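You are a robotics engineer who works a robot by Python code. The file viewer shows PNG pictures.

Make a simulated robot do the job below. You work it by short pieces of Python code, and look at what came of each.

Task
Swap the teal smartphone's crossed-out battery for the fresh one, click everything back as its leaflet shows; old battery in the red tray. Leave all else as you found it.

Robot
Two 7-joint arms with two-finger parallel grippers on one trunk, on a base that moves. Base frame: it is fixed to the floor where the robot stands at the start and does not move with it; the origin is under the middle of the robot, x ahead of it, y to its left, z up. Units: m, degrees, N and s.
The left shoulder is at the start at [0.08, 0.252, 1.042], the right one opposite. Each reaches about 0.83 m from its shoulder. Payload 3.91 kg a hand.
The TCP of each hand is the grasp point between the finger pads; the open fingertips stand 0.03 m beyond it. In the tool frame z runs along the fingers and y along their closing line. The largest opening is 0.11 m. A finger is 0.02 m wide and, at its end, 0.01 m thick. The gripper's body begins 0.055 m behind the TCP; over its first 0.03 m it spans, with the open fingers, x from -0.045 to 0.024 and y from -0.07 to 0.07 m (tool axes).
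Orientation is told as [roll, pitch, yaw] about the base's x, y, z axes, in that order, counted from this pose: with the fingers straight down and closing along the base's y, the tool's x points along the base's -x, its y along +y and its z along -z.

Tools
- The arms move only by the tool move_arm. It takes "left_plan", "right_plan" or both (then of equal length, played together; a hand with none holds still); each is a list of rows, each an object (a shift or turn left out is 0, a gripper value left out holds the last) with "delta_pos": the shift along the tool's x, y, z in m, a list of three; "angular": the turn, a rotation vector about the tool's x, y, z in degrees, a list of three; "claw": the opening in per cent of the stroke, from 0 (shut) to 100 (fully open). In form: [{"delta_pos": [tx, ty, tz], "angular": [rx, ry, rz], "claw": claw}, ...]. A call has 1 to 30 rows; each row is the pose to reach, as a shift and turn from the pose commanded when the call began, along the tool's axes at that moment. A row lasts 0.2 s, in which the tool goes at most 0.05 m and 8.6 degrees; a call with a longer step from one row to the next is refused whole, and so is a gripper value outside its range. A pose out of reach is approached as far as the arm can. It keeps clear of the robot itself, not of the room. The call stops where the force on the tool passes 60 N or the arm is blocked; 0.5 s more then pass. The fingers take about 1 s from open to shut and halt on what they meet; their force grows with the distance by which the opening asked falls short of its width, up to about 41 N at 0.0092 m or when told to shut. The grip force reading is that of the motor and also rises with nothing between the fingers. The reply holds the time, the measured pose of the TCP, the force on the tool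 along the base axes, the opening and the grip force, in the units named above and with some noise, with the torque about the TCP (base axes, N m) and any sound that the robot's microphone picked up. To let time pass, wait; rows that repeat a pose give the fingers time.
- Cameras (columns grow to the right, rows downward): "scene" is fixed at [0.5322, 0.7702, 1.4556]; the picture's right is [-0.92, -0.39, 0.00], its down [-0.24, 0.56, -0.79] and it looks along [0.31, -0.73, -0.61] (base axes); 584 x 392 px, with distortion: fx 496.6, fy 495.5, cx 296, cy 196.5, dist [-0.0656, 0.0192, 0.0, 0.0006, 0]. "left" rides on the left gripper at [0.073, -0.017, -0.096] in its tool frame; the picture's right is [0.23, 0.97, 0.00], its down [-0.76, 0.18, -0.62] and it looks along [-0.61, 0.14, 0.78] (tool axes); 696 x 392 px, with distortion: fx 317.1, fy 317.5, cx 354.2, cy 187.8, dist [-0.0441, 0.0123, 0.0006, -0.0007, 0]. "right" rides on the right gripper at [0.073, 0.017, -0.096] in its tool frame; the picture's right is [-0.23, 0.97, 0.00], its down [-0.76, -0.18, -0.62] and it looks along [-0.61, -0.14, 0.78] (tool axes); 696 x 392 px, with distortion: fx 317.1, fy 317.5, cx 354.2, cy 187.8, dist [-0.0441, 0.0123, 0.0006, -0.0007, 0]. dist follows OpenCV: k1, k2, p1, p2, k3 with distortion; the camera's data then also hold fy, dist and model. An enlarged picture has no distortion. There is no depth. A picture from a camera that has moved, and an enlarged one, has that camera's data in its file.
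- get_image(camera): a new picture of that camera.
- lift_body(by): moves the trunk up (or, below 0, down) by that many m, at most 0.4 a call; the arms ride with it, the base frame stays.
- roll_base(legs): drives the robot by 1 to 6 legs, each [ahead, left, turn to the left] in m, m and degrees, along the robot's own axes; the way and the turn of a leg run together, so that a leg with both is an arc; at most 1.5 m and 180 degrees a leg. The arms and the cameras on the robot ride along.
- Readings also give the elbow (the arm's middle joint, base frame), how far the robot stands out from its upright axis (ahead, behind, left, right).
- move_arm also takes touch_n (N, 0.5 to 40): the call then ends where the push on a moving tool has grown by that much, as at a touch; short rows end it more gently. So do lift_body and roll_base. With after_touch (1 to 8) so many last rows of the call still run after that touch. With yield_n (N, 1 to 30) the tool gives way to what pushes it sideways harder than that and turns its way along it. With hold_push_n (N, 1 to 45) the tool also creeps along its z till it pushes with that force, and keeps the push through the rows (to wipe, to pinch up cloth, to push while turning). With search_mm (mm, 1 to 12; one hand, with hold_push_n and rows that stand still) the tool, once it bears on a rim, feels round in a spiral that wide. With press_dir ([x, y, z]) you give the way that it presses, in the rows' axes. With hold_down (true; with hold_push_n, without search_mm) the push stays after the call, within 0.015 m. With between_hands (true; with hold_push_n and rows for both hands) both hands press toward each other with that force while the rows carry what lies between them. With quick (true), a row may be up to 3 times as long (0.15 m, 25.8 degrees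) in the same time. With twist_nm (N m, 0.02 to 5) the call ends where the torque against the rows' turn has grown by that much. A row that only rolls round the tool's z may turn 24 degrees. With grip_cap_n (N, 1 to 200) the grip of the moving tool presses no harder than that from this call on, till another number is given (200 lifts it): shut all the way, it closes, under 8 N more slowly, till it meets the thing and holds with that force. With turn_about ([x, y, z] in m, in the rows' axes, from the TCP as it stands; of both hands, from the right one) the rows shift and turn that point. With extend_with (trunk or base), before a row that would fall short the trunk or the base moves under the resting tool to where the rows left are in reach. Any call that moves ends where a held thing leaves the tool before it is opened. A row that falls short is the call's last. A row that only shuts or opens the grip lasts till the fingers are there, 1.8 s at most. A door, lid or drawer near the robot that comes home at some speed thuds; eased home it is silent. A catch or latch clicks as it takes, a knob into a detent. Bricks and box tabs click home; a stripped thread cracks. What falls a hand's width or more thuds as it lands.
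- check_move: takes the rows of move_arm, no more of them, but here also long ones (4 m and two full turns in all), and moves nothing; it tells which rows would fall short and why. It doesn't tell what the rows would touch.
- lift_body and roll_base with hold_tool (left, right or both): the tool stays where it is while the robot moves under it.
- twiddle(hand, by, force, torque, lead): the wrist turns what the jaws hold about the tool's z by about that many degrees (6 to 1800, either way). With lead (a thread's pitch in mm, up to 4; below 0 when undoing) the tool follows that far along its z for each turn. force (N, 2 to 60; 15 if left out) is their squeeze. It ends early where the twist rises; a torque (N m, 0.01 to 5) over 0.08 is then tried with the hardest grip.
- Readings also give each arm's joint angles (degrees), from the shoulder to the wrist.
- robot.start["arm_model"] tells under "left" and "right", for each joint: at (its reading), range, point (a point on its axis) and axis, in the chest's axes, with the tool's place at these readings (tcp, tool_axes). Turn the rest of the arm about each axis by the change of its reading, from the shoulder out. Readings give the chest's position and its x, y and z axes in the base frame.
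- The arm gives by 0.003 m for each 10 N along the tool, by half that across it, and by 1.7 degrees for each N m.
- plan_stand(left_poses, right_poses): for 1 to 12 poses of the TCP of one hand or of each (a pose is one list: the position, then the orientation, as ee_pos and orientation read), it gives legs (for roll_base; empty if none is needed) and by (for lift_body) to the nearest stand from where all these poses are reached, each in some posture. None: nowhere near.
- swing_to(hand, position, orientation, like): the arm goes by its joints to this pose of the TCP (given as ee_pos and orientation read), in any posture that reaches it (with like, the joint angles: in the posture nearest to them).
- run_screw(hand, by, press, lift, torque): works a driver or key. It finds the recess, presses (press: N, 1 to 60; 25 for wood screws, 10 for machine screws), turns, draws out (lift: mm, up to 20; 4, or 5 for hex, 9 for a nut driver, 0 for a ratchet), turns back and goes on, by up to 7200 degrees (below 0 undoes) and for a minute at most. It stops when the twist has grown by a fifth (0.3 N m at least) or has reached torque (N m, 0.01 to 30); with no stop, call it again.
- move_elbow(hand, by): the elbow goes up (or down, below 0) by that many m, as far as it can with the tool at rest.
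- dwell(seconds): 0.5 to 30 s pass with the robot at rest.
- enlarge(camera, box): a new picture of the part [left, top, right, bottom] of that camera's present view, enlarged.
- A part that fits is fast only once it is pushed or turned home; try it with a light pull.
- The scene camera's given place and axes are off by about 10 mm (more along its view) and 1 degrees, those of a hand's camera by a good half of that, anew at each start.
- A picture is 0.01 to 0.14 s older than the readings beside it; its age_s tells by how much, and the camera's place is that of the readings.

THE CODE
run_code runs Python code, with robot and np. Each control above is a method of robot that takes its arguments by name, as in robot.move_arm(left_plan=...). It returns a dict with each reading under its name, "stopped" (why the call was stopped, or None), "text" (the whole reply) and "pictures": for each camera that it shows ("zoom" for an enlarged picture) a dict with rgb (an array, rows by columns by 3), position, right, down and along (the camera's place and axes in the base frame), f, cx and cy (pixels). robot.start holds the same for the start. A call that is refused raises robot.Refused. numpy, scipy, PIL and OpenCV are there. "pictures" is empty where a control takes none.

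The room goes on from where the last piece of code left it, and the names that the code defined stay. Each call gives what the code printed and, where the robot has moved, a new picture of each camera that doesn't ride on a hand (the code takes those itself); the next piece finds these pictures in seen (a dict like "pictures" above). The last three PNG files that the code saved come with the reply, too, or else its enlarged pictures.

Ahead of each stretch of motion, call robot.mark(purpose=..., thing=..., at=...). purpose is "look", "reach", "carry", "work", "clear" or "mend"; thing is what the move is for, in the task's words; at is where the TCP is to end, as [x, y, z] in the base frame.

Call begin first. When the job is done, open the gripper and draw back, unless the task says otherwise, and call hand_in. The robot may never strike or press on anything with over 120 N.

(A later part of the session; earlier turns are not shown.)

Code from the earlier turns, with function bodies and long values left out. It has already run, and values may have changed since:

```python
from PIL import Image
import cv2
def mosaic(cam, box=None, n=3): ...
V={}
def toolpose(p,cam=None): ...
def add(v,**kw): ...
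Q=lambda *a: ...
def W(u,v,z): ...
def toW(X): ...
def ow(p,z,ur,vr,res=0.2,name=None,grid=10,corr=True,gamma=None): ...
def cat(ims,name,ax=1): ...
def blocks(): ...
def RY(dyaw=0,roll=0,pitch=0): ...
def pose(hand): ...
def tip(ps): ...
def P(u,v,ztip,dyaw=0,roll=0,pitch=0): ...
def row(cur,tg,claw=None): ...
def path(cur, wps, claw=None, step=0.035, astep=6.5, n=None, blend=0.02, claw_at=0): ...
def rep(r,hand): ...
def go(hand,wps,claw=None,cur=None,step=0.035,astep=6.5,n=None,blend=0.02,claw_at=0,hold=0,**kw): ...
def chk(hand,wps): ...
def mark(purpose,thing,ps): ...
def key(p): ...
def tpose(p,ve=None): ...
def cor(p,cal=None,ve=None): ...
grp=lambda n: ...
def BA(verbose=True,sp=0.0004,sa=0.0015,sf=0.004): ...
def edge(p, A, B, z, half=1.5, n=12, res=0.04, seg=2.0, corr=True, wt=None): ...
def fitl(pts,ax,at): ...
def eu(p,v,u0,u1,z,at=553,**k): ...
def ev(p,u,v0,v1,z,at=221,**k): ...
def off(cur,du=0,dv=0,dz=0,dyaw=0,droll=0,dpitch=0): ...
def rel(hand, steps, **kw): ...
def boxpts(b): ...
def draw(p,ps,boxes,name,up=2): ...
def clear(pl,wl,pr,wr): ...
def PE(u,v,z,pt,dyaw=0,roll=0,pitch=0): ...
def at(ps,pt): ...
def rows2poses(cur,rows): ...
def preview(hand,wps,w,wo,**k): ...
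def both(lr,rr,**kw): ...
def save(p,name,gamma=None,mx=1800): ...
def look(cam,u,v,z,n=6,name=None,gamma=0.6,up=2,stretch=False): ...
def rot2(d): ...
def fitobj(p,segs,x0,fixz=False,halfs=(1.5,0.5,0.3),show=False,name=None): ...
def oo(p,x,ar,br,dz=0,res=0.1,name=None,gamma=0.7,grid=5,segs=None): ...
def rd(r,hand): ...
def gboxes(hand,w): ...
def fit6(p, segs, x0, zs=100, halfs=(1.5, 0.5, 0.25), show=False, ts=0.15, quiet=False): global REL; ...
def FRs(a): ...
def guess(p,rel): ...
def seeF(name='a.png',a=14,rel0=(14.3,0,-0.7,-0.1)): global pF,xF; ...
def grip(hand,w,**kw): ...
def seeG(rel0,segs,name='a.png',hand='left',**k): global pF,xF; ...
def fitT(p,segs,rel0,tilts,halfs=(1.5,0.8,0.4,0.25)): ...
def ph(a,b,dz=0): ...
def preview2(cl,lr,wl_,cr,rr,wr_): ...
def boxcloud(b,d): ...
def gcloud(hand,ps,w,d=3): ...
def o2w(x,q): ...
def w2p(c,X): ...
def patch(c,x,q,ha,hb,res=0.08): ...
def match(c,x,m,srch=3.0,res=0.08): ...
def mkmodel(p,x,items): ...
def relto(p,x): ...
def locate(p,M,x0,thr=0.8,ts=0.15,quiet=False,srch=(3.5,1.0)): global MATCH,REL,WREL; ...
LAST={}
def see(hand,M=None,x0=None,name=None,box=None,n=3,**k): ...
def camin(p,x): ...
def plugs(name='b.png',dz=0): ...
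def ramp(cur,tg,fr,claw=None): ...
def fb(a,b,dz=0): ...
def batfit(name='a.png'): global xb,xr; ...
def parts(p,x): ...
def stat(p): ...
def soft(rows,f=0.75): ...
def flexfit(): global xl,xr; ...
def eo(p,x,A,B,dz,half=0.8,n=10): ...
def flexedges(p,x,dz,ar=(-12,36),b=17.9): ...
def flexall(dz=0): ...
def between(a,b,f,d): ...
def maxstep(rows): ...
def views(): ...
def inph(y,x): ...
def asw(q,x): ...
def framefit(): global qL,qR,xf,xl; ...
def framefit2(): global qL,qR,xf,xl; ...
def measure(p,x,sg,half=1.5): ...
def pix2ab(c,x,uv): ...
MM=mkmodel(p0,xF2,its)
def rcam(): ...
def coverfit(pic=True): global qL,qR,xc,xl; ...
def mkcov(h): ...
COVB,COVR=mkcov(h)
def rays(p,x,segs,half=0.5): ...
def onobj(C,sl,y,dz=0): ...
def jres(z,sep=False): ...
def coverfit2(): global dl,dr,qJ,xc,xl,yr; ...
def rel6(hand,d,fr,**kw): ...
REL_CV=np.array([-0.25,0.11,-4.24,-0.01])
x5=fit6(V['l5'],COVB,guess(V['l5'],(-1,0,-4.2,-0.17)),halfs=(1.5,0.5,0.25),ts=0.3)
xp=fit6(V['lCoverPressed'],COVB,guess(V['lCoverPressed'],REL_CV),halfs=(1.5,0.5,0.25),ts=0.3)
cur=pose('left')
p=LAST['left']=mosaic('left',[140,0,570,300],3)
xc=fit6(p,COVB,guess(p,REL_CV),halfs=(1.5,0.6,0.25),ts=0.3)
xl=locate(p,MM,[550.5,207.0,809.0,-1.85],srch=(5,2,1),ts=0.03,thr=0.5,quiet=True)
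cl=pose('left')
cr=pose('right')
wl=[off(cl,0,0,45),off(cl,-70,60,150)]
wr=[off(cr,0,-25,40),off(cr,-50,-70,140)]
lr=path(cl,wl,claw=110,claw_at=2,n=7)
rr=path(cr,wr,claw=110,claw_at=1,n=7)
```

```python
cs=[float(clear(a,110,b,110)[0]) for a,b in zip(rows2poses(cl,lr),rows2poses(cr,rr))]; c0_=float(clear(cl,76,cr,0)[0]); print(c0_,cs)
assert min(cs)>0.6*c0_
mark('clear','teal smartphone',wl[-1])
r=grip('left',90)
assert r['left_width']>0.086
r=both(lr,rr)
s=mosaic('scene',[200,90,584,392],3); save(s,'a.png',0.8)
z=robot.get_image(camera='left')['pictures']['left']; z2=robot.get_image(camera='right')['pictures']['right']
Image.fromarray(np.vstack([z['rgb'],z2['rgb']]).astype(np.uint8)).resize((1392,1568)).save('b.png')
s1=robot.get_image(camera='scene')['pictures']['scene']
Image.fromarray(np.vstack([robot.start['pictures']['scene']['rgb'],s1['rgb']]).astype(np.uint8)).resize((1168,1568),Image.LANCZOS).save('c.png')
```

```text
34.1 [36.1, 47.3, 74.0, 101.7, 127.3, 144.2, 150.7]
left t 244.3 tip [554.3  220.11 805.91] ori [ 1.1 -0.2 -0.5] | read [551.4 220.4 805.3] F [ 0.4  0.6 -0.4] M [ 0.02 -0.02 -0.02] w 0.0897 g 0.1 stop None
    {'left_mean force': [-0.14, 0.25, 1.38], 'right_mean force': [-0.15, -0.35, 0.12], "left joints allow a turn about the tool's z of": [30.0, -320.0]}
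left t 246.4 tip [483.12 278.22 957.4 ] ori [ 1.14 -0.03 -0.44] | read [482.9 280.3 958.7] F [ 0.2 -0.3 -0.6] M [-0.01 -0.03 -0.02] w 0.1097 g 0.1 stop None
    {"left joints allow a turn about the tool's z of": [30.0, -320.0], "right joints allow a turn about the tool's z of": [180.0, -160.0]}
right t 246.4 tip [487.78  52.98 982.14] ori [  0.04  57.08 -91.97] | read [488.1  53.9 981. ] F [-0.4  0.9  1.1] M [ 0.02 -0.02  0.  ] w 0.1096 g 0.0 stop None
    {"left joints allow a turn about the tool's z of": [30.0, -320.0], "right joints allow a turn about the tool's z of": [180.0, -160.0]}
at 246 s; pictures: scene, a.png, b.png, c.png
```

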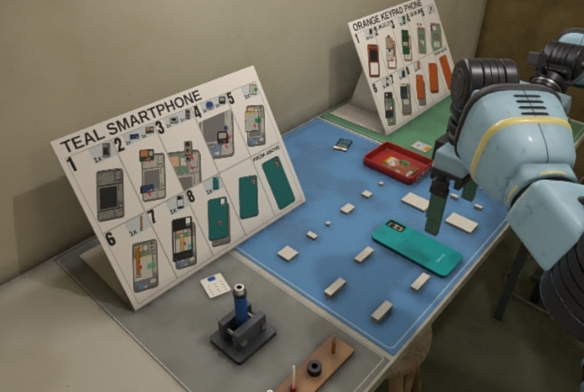

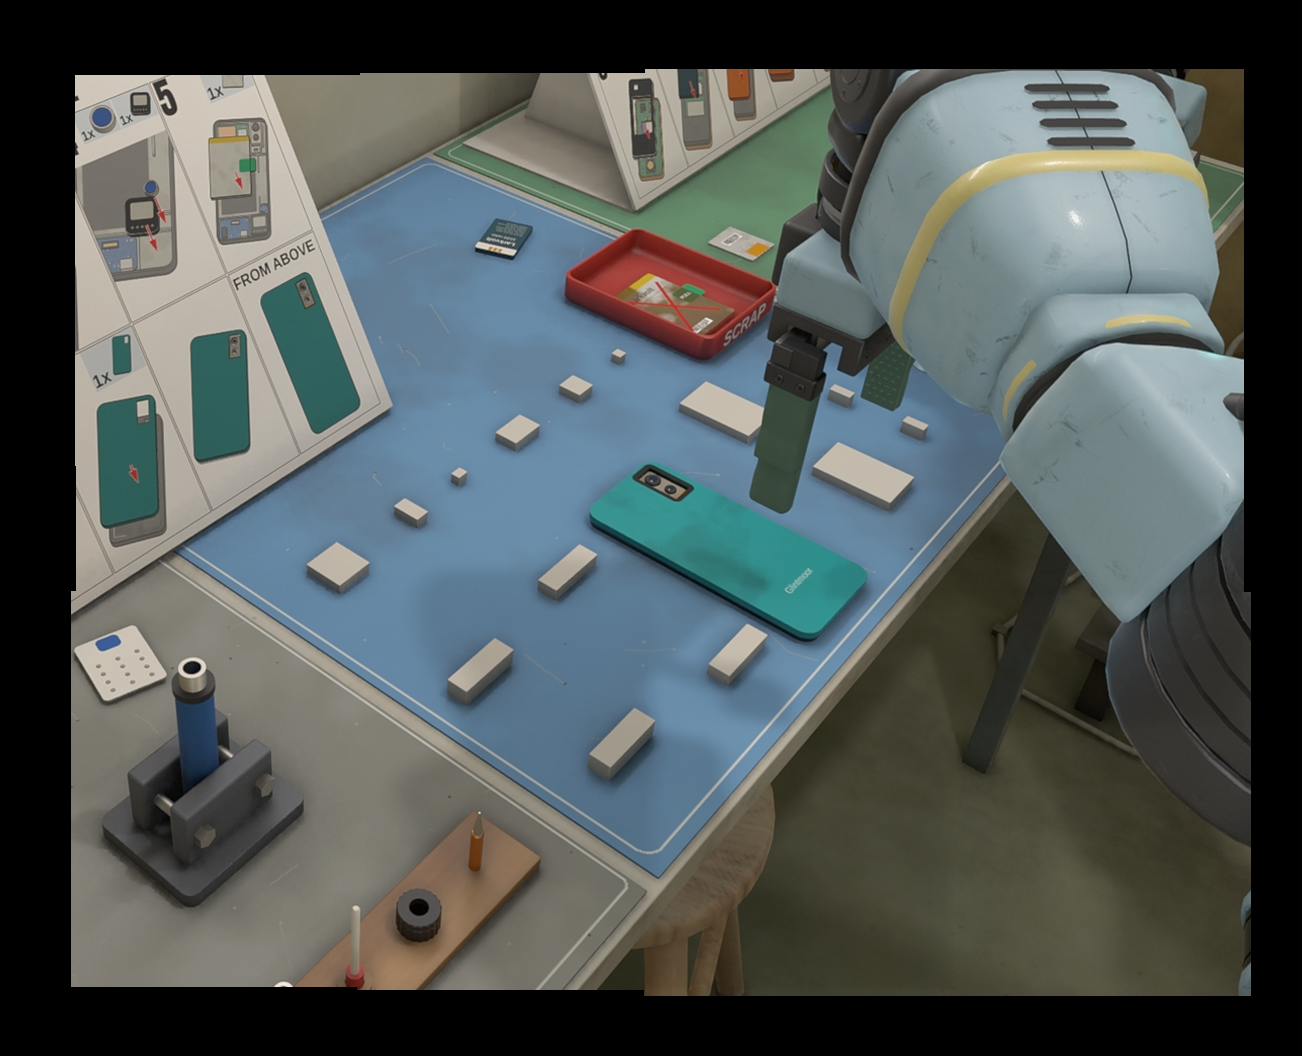

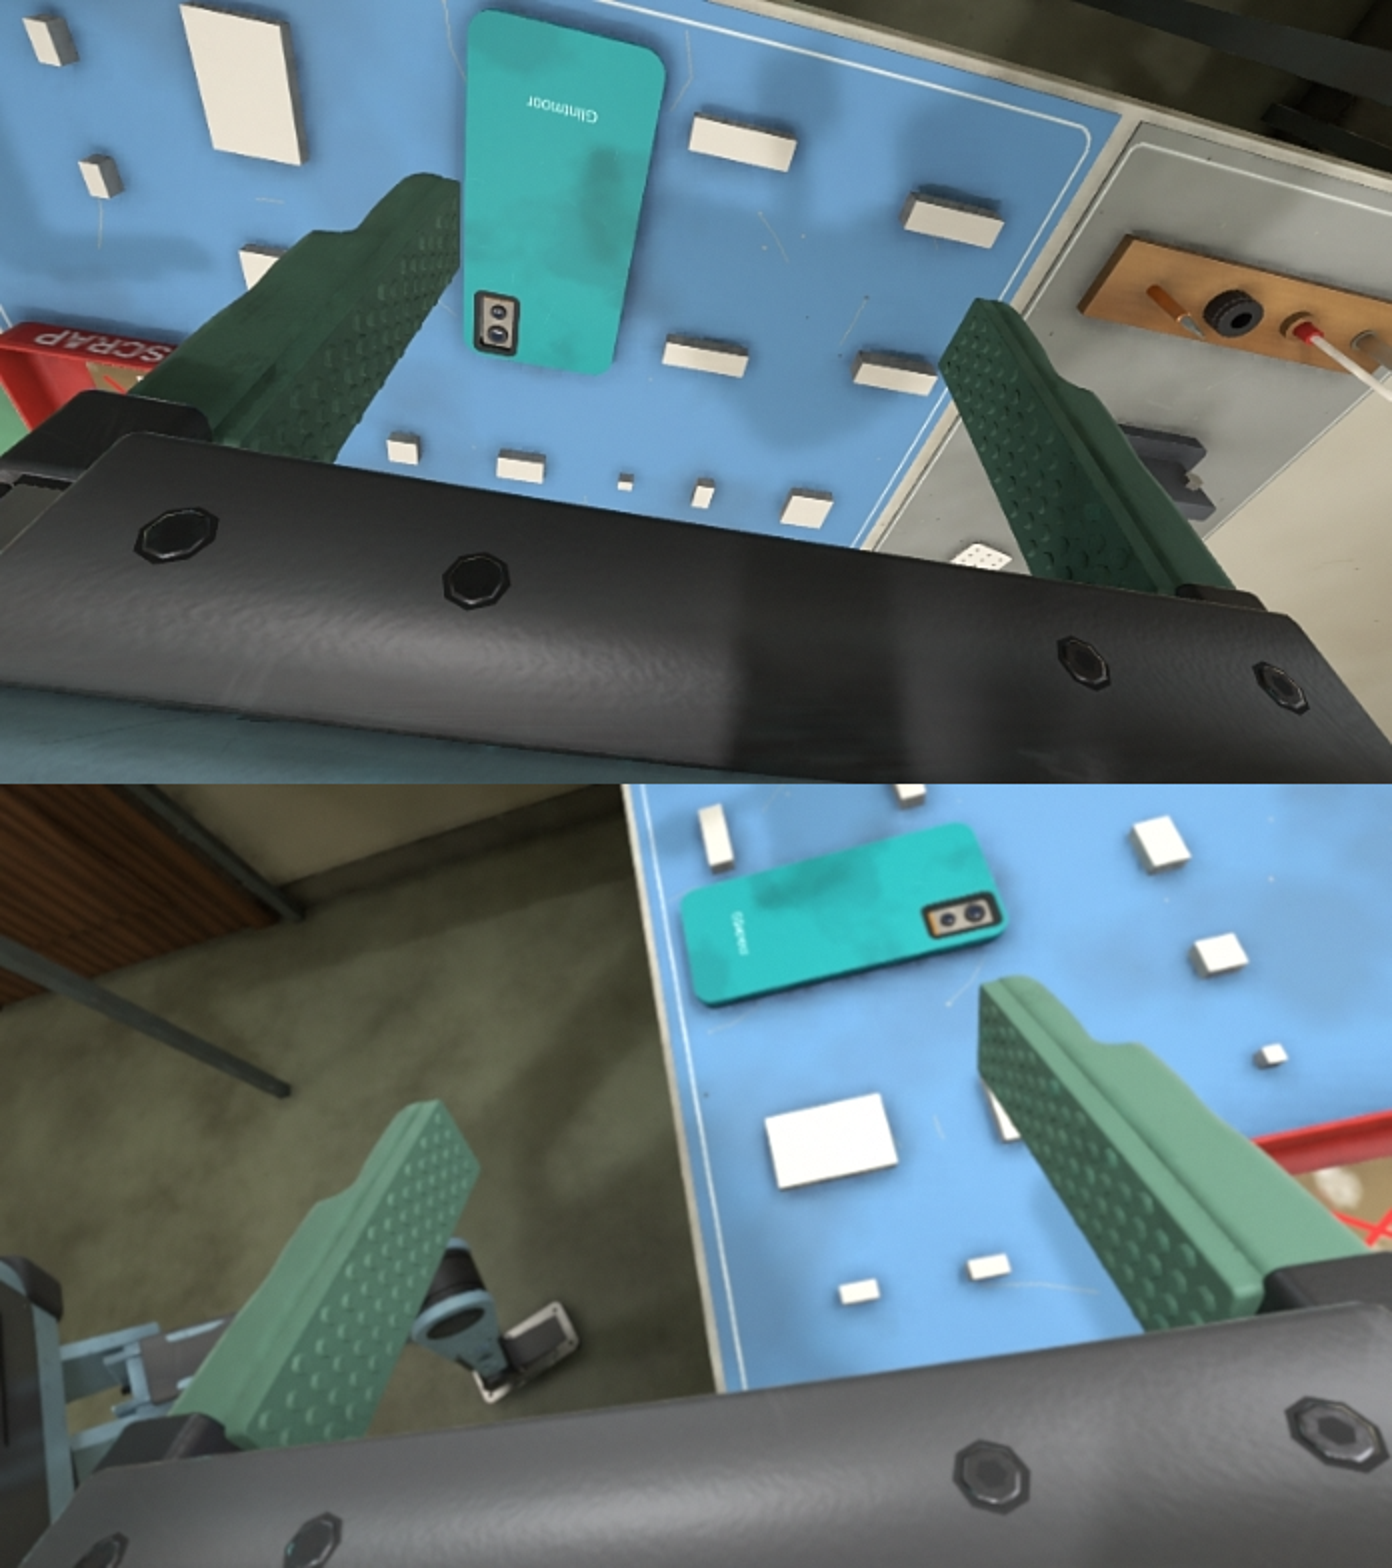

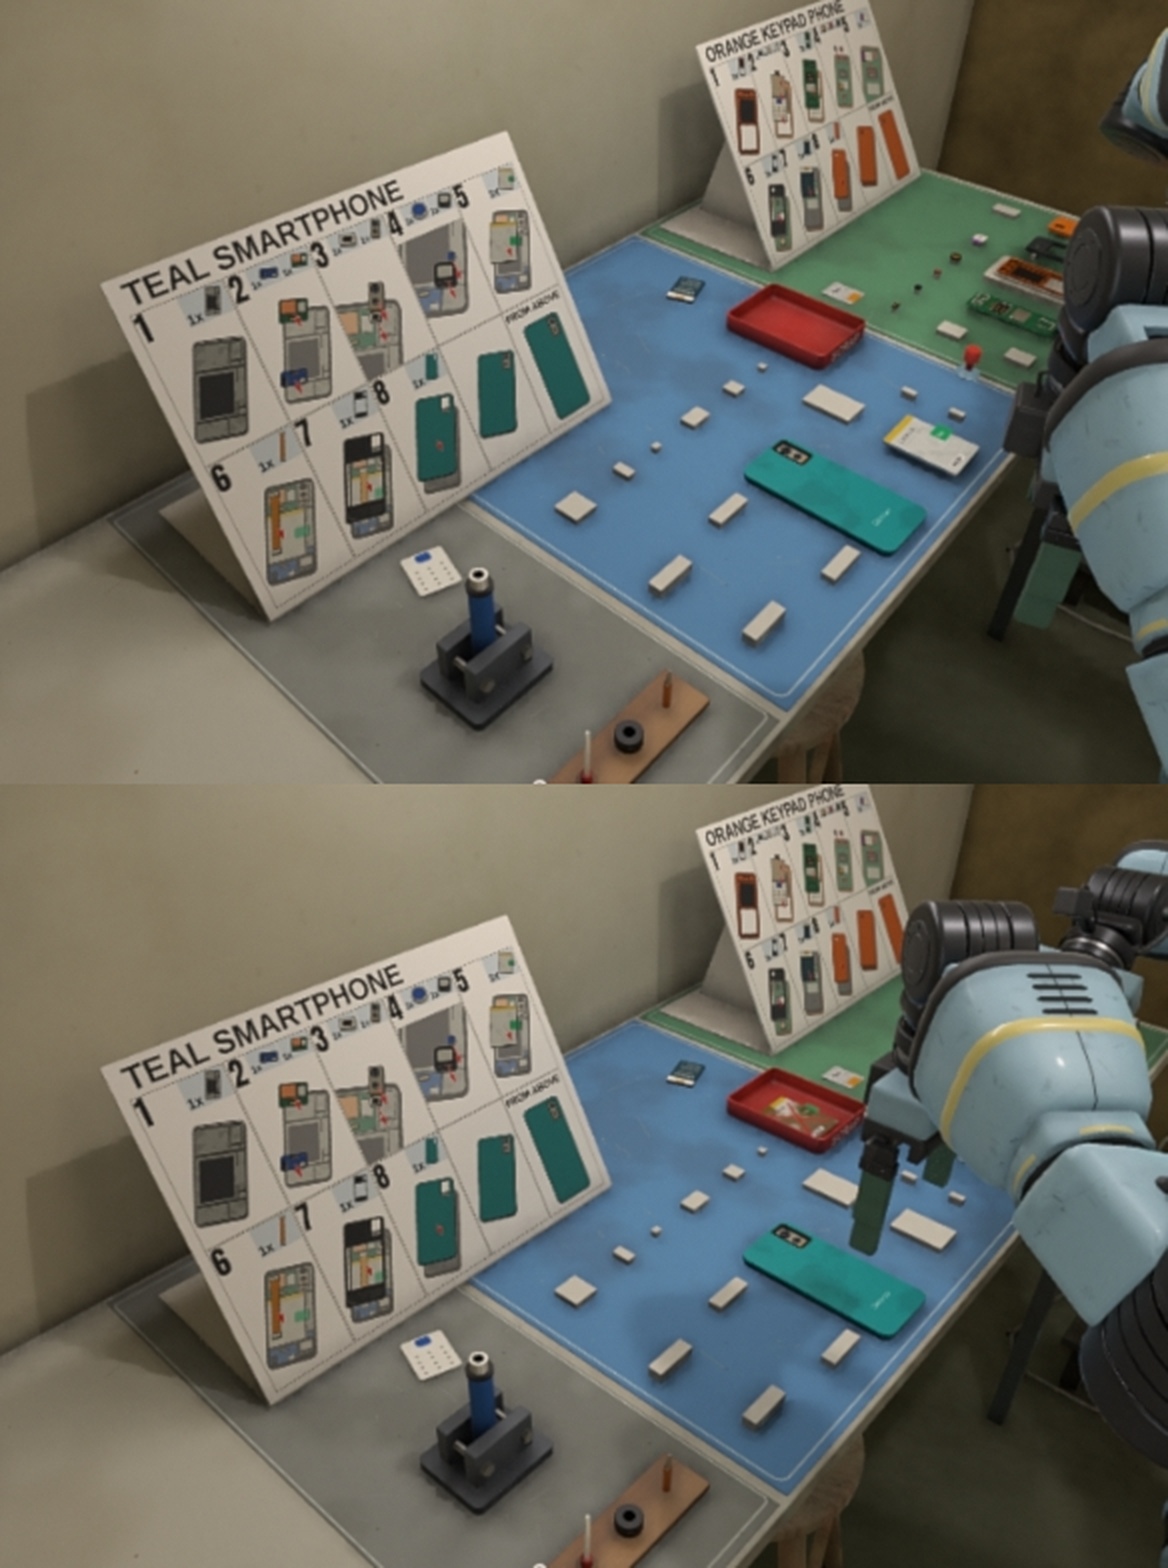

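```python
bx=[455,160,515,205]
z=robot.enlarge(camera='scene',box=bx)['pictures']['zoom']['rgb']
a=cv2.resize(np.asarray(z).astype(np.uint8),(800,600)); b=cv2.resize(np.asarray(robot.start['pictures']['scene']['rgb'])[bx[1]:bx[3],bx[0]:bx[2]].astype(np.uint8),(800,600),interpolation=cv2.INTER_CUBIC)
Image.fromarray(np.hstack([b,a])).save('a.png')
z=robot.enlarge(camera='right',box=[330,10,520,120])['pictures']['zoom']; save(z,'b.png',0.8)
```

```text
at 246 s; pictures: a.png, b.png
```

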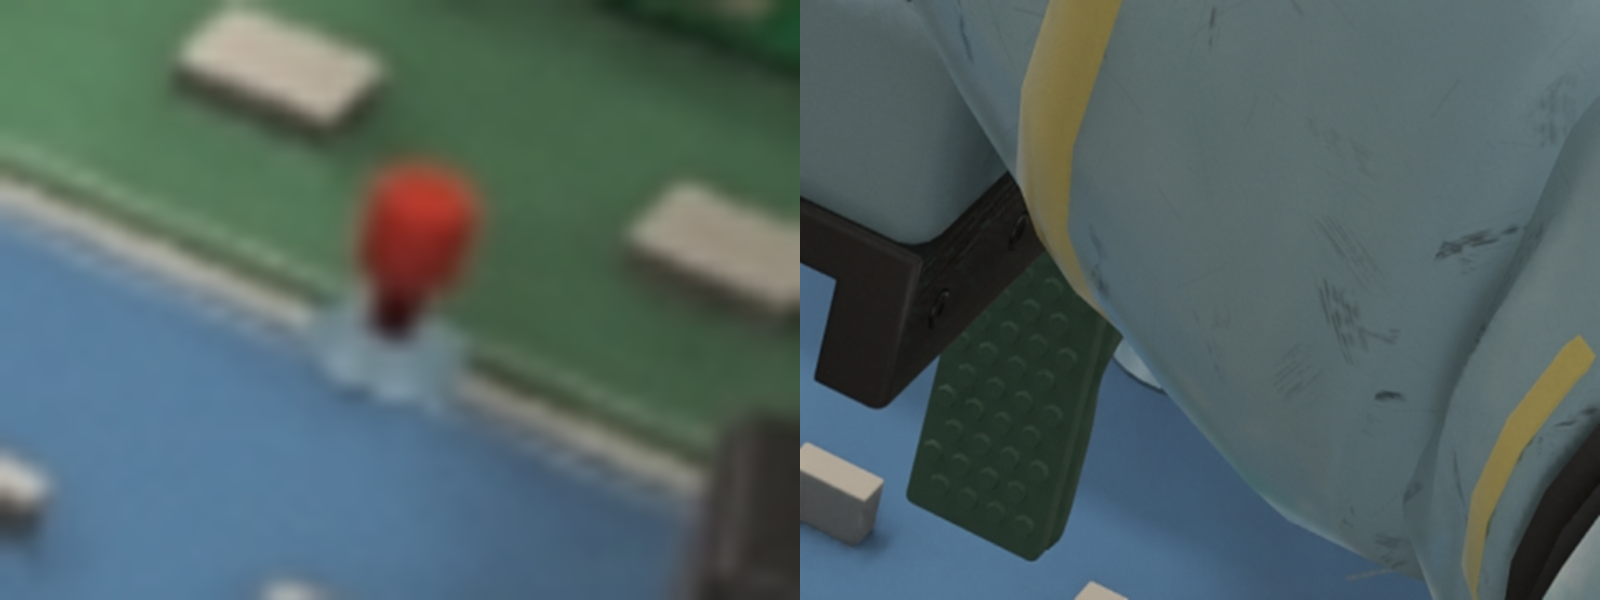

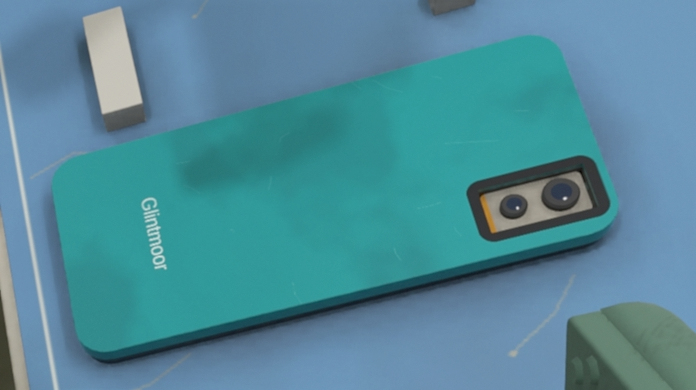

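Request:
hand_in()

```text
Handed in.
```

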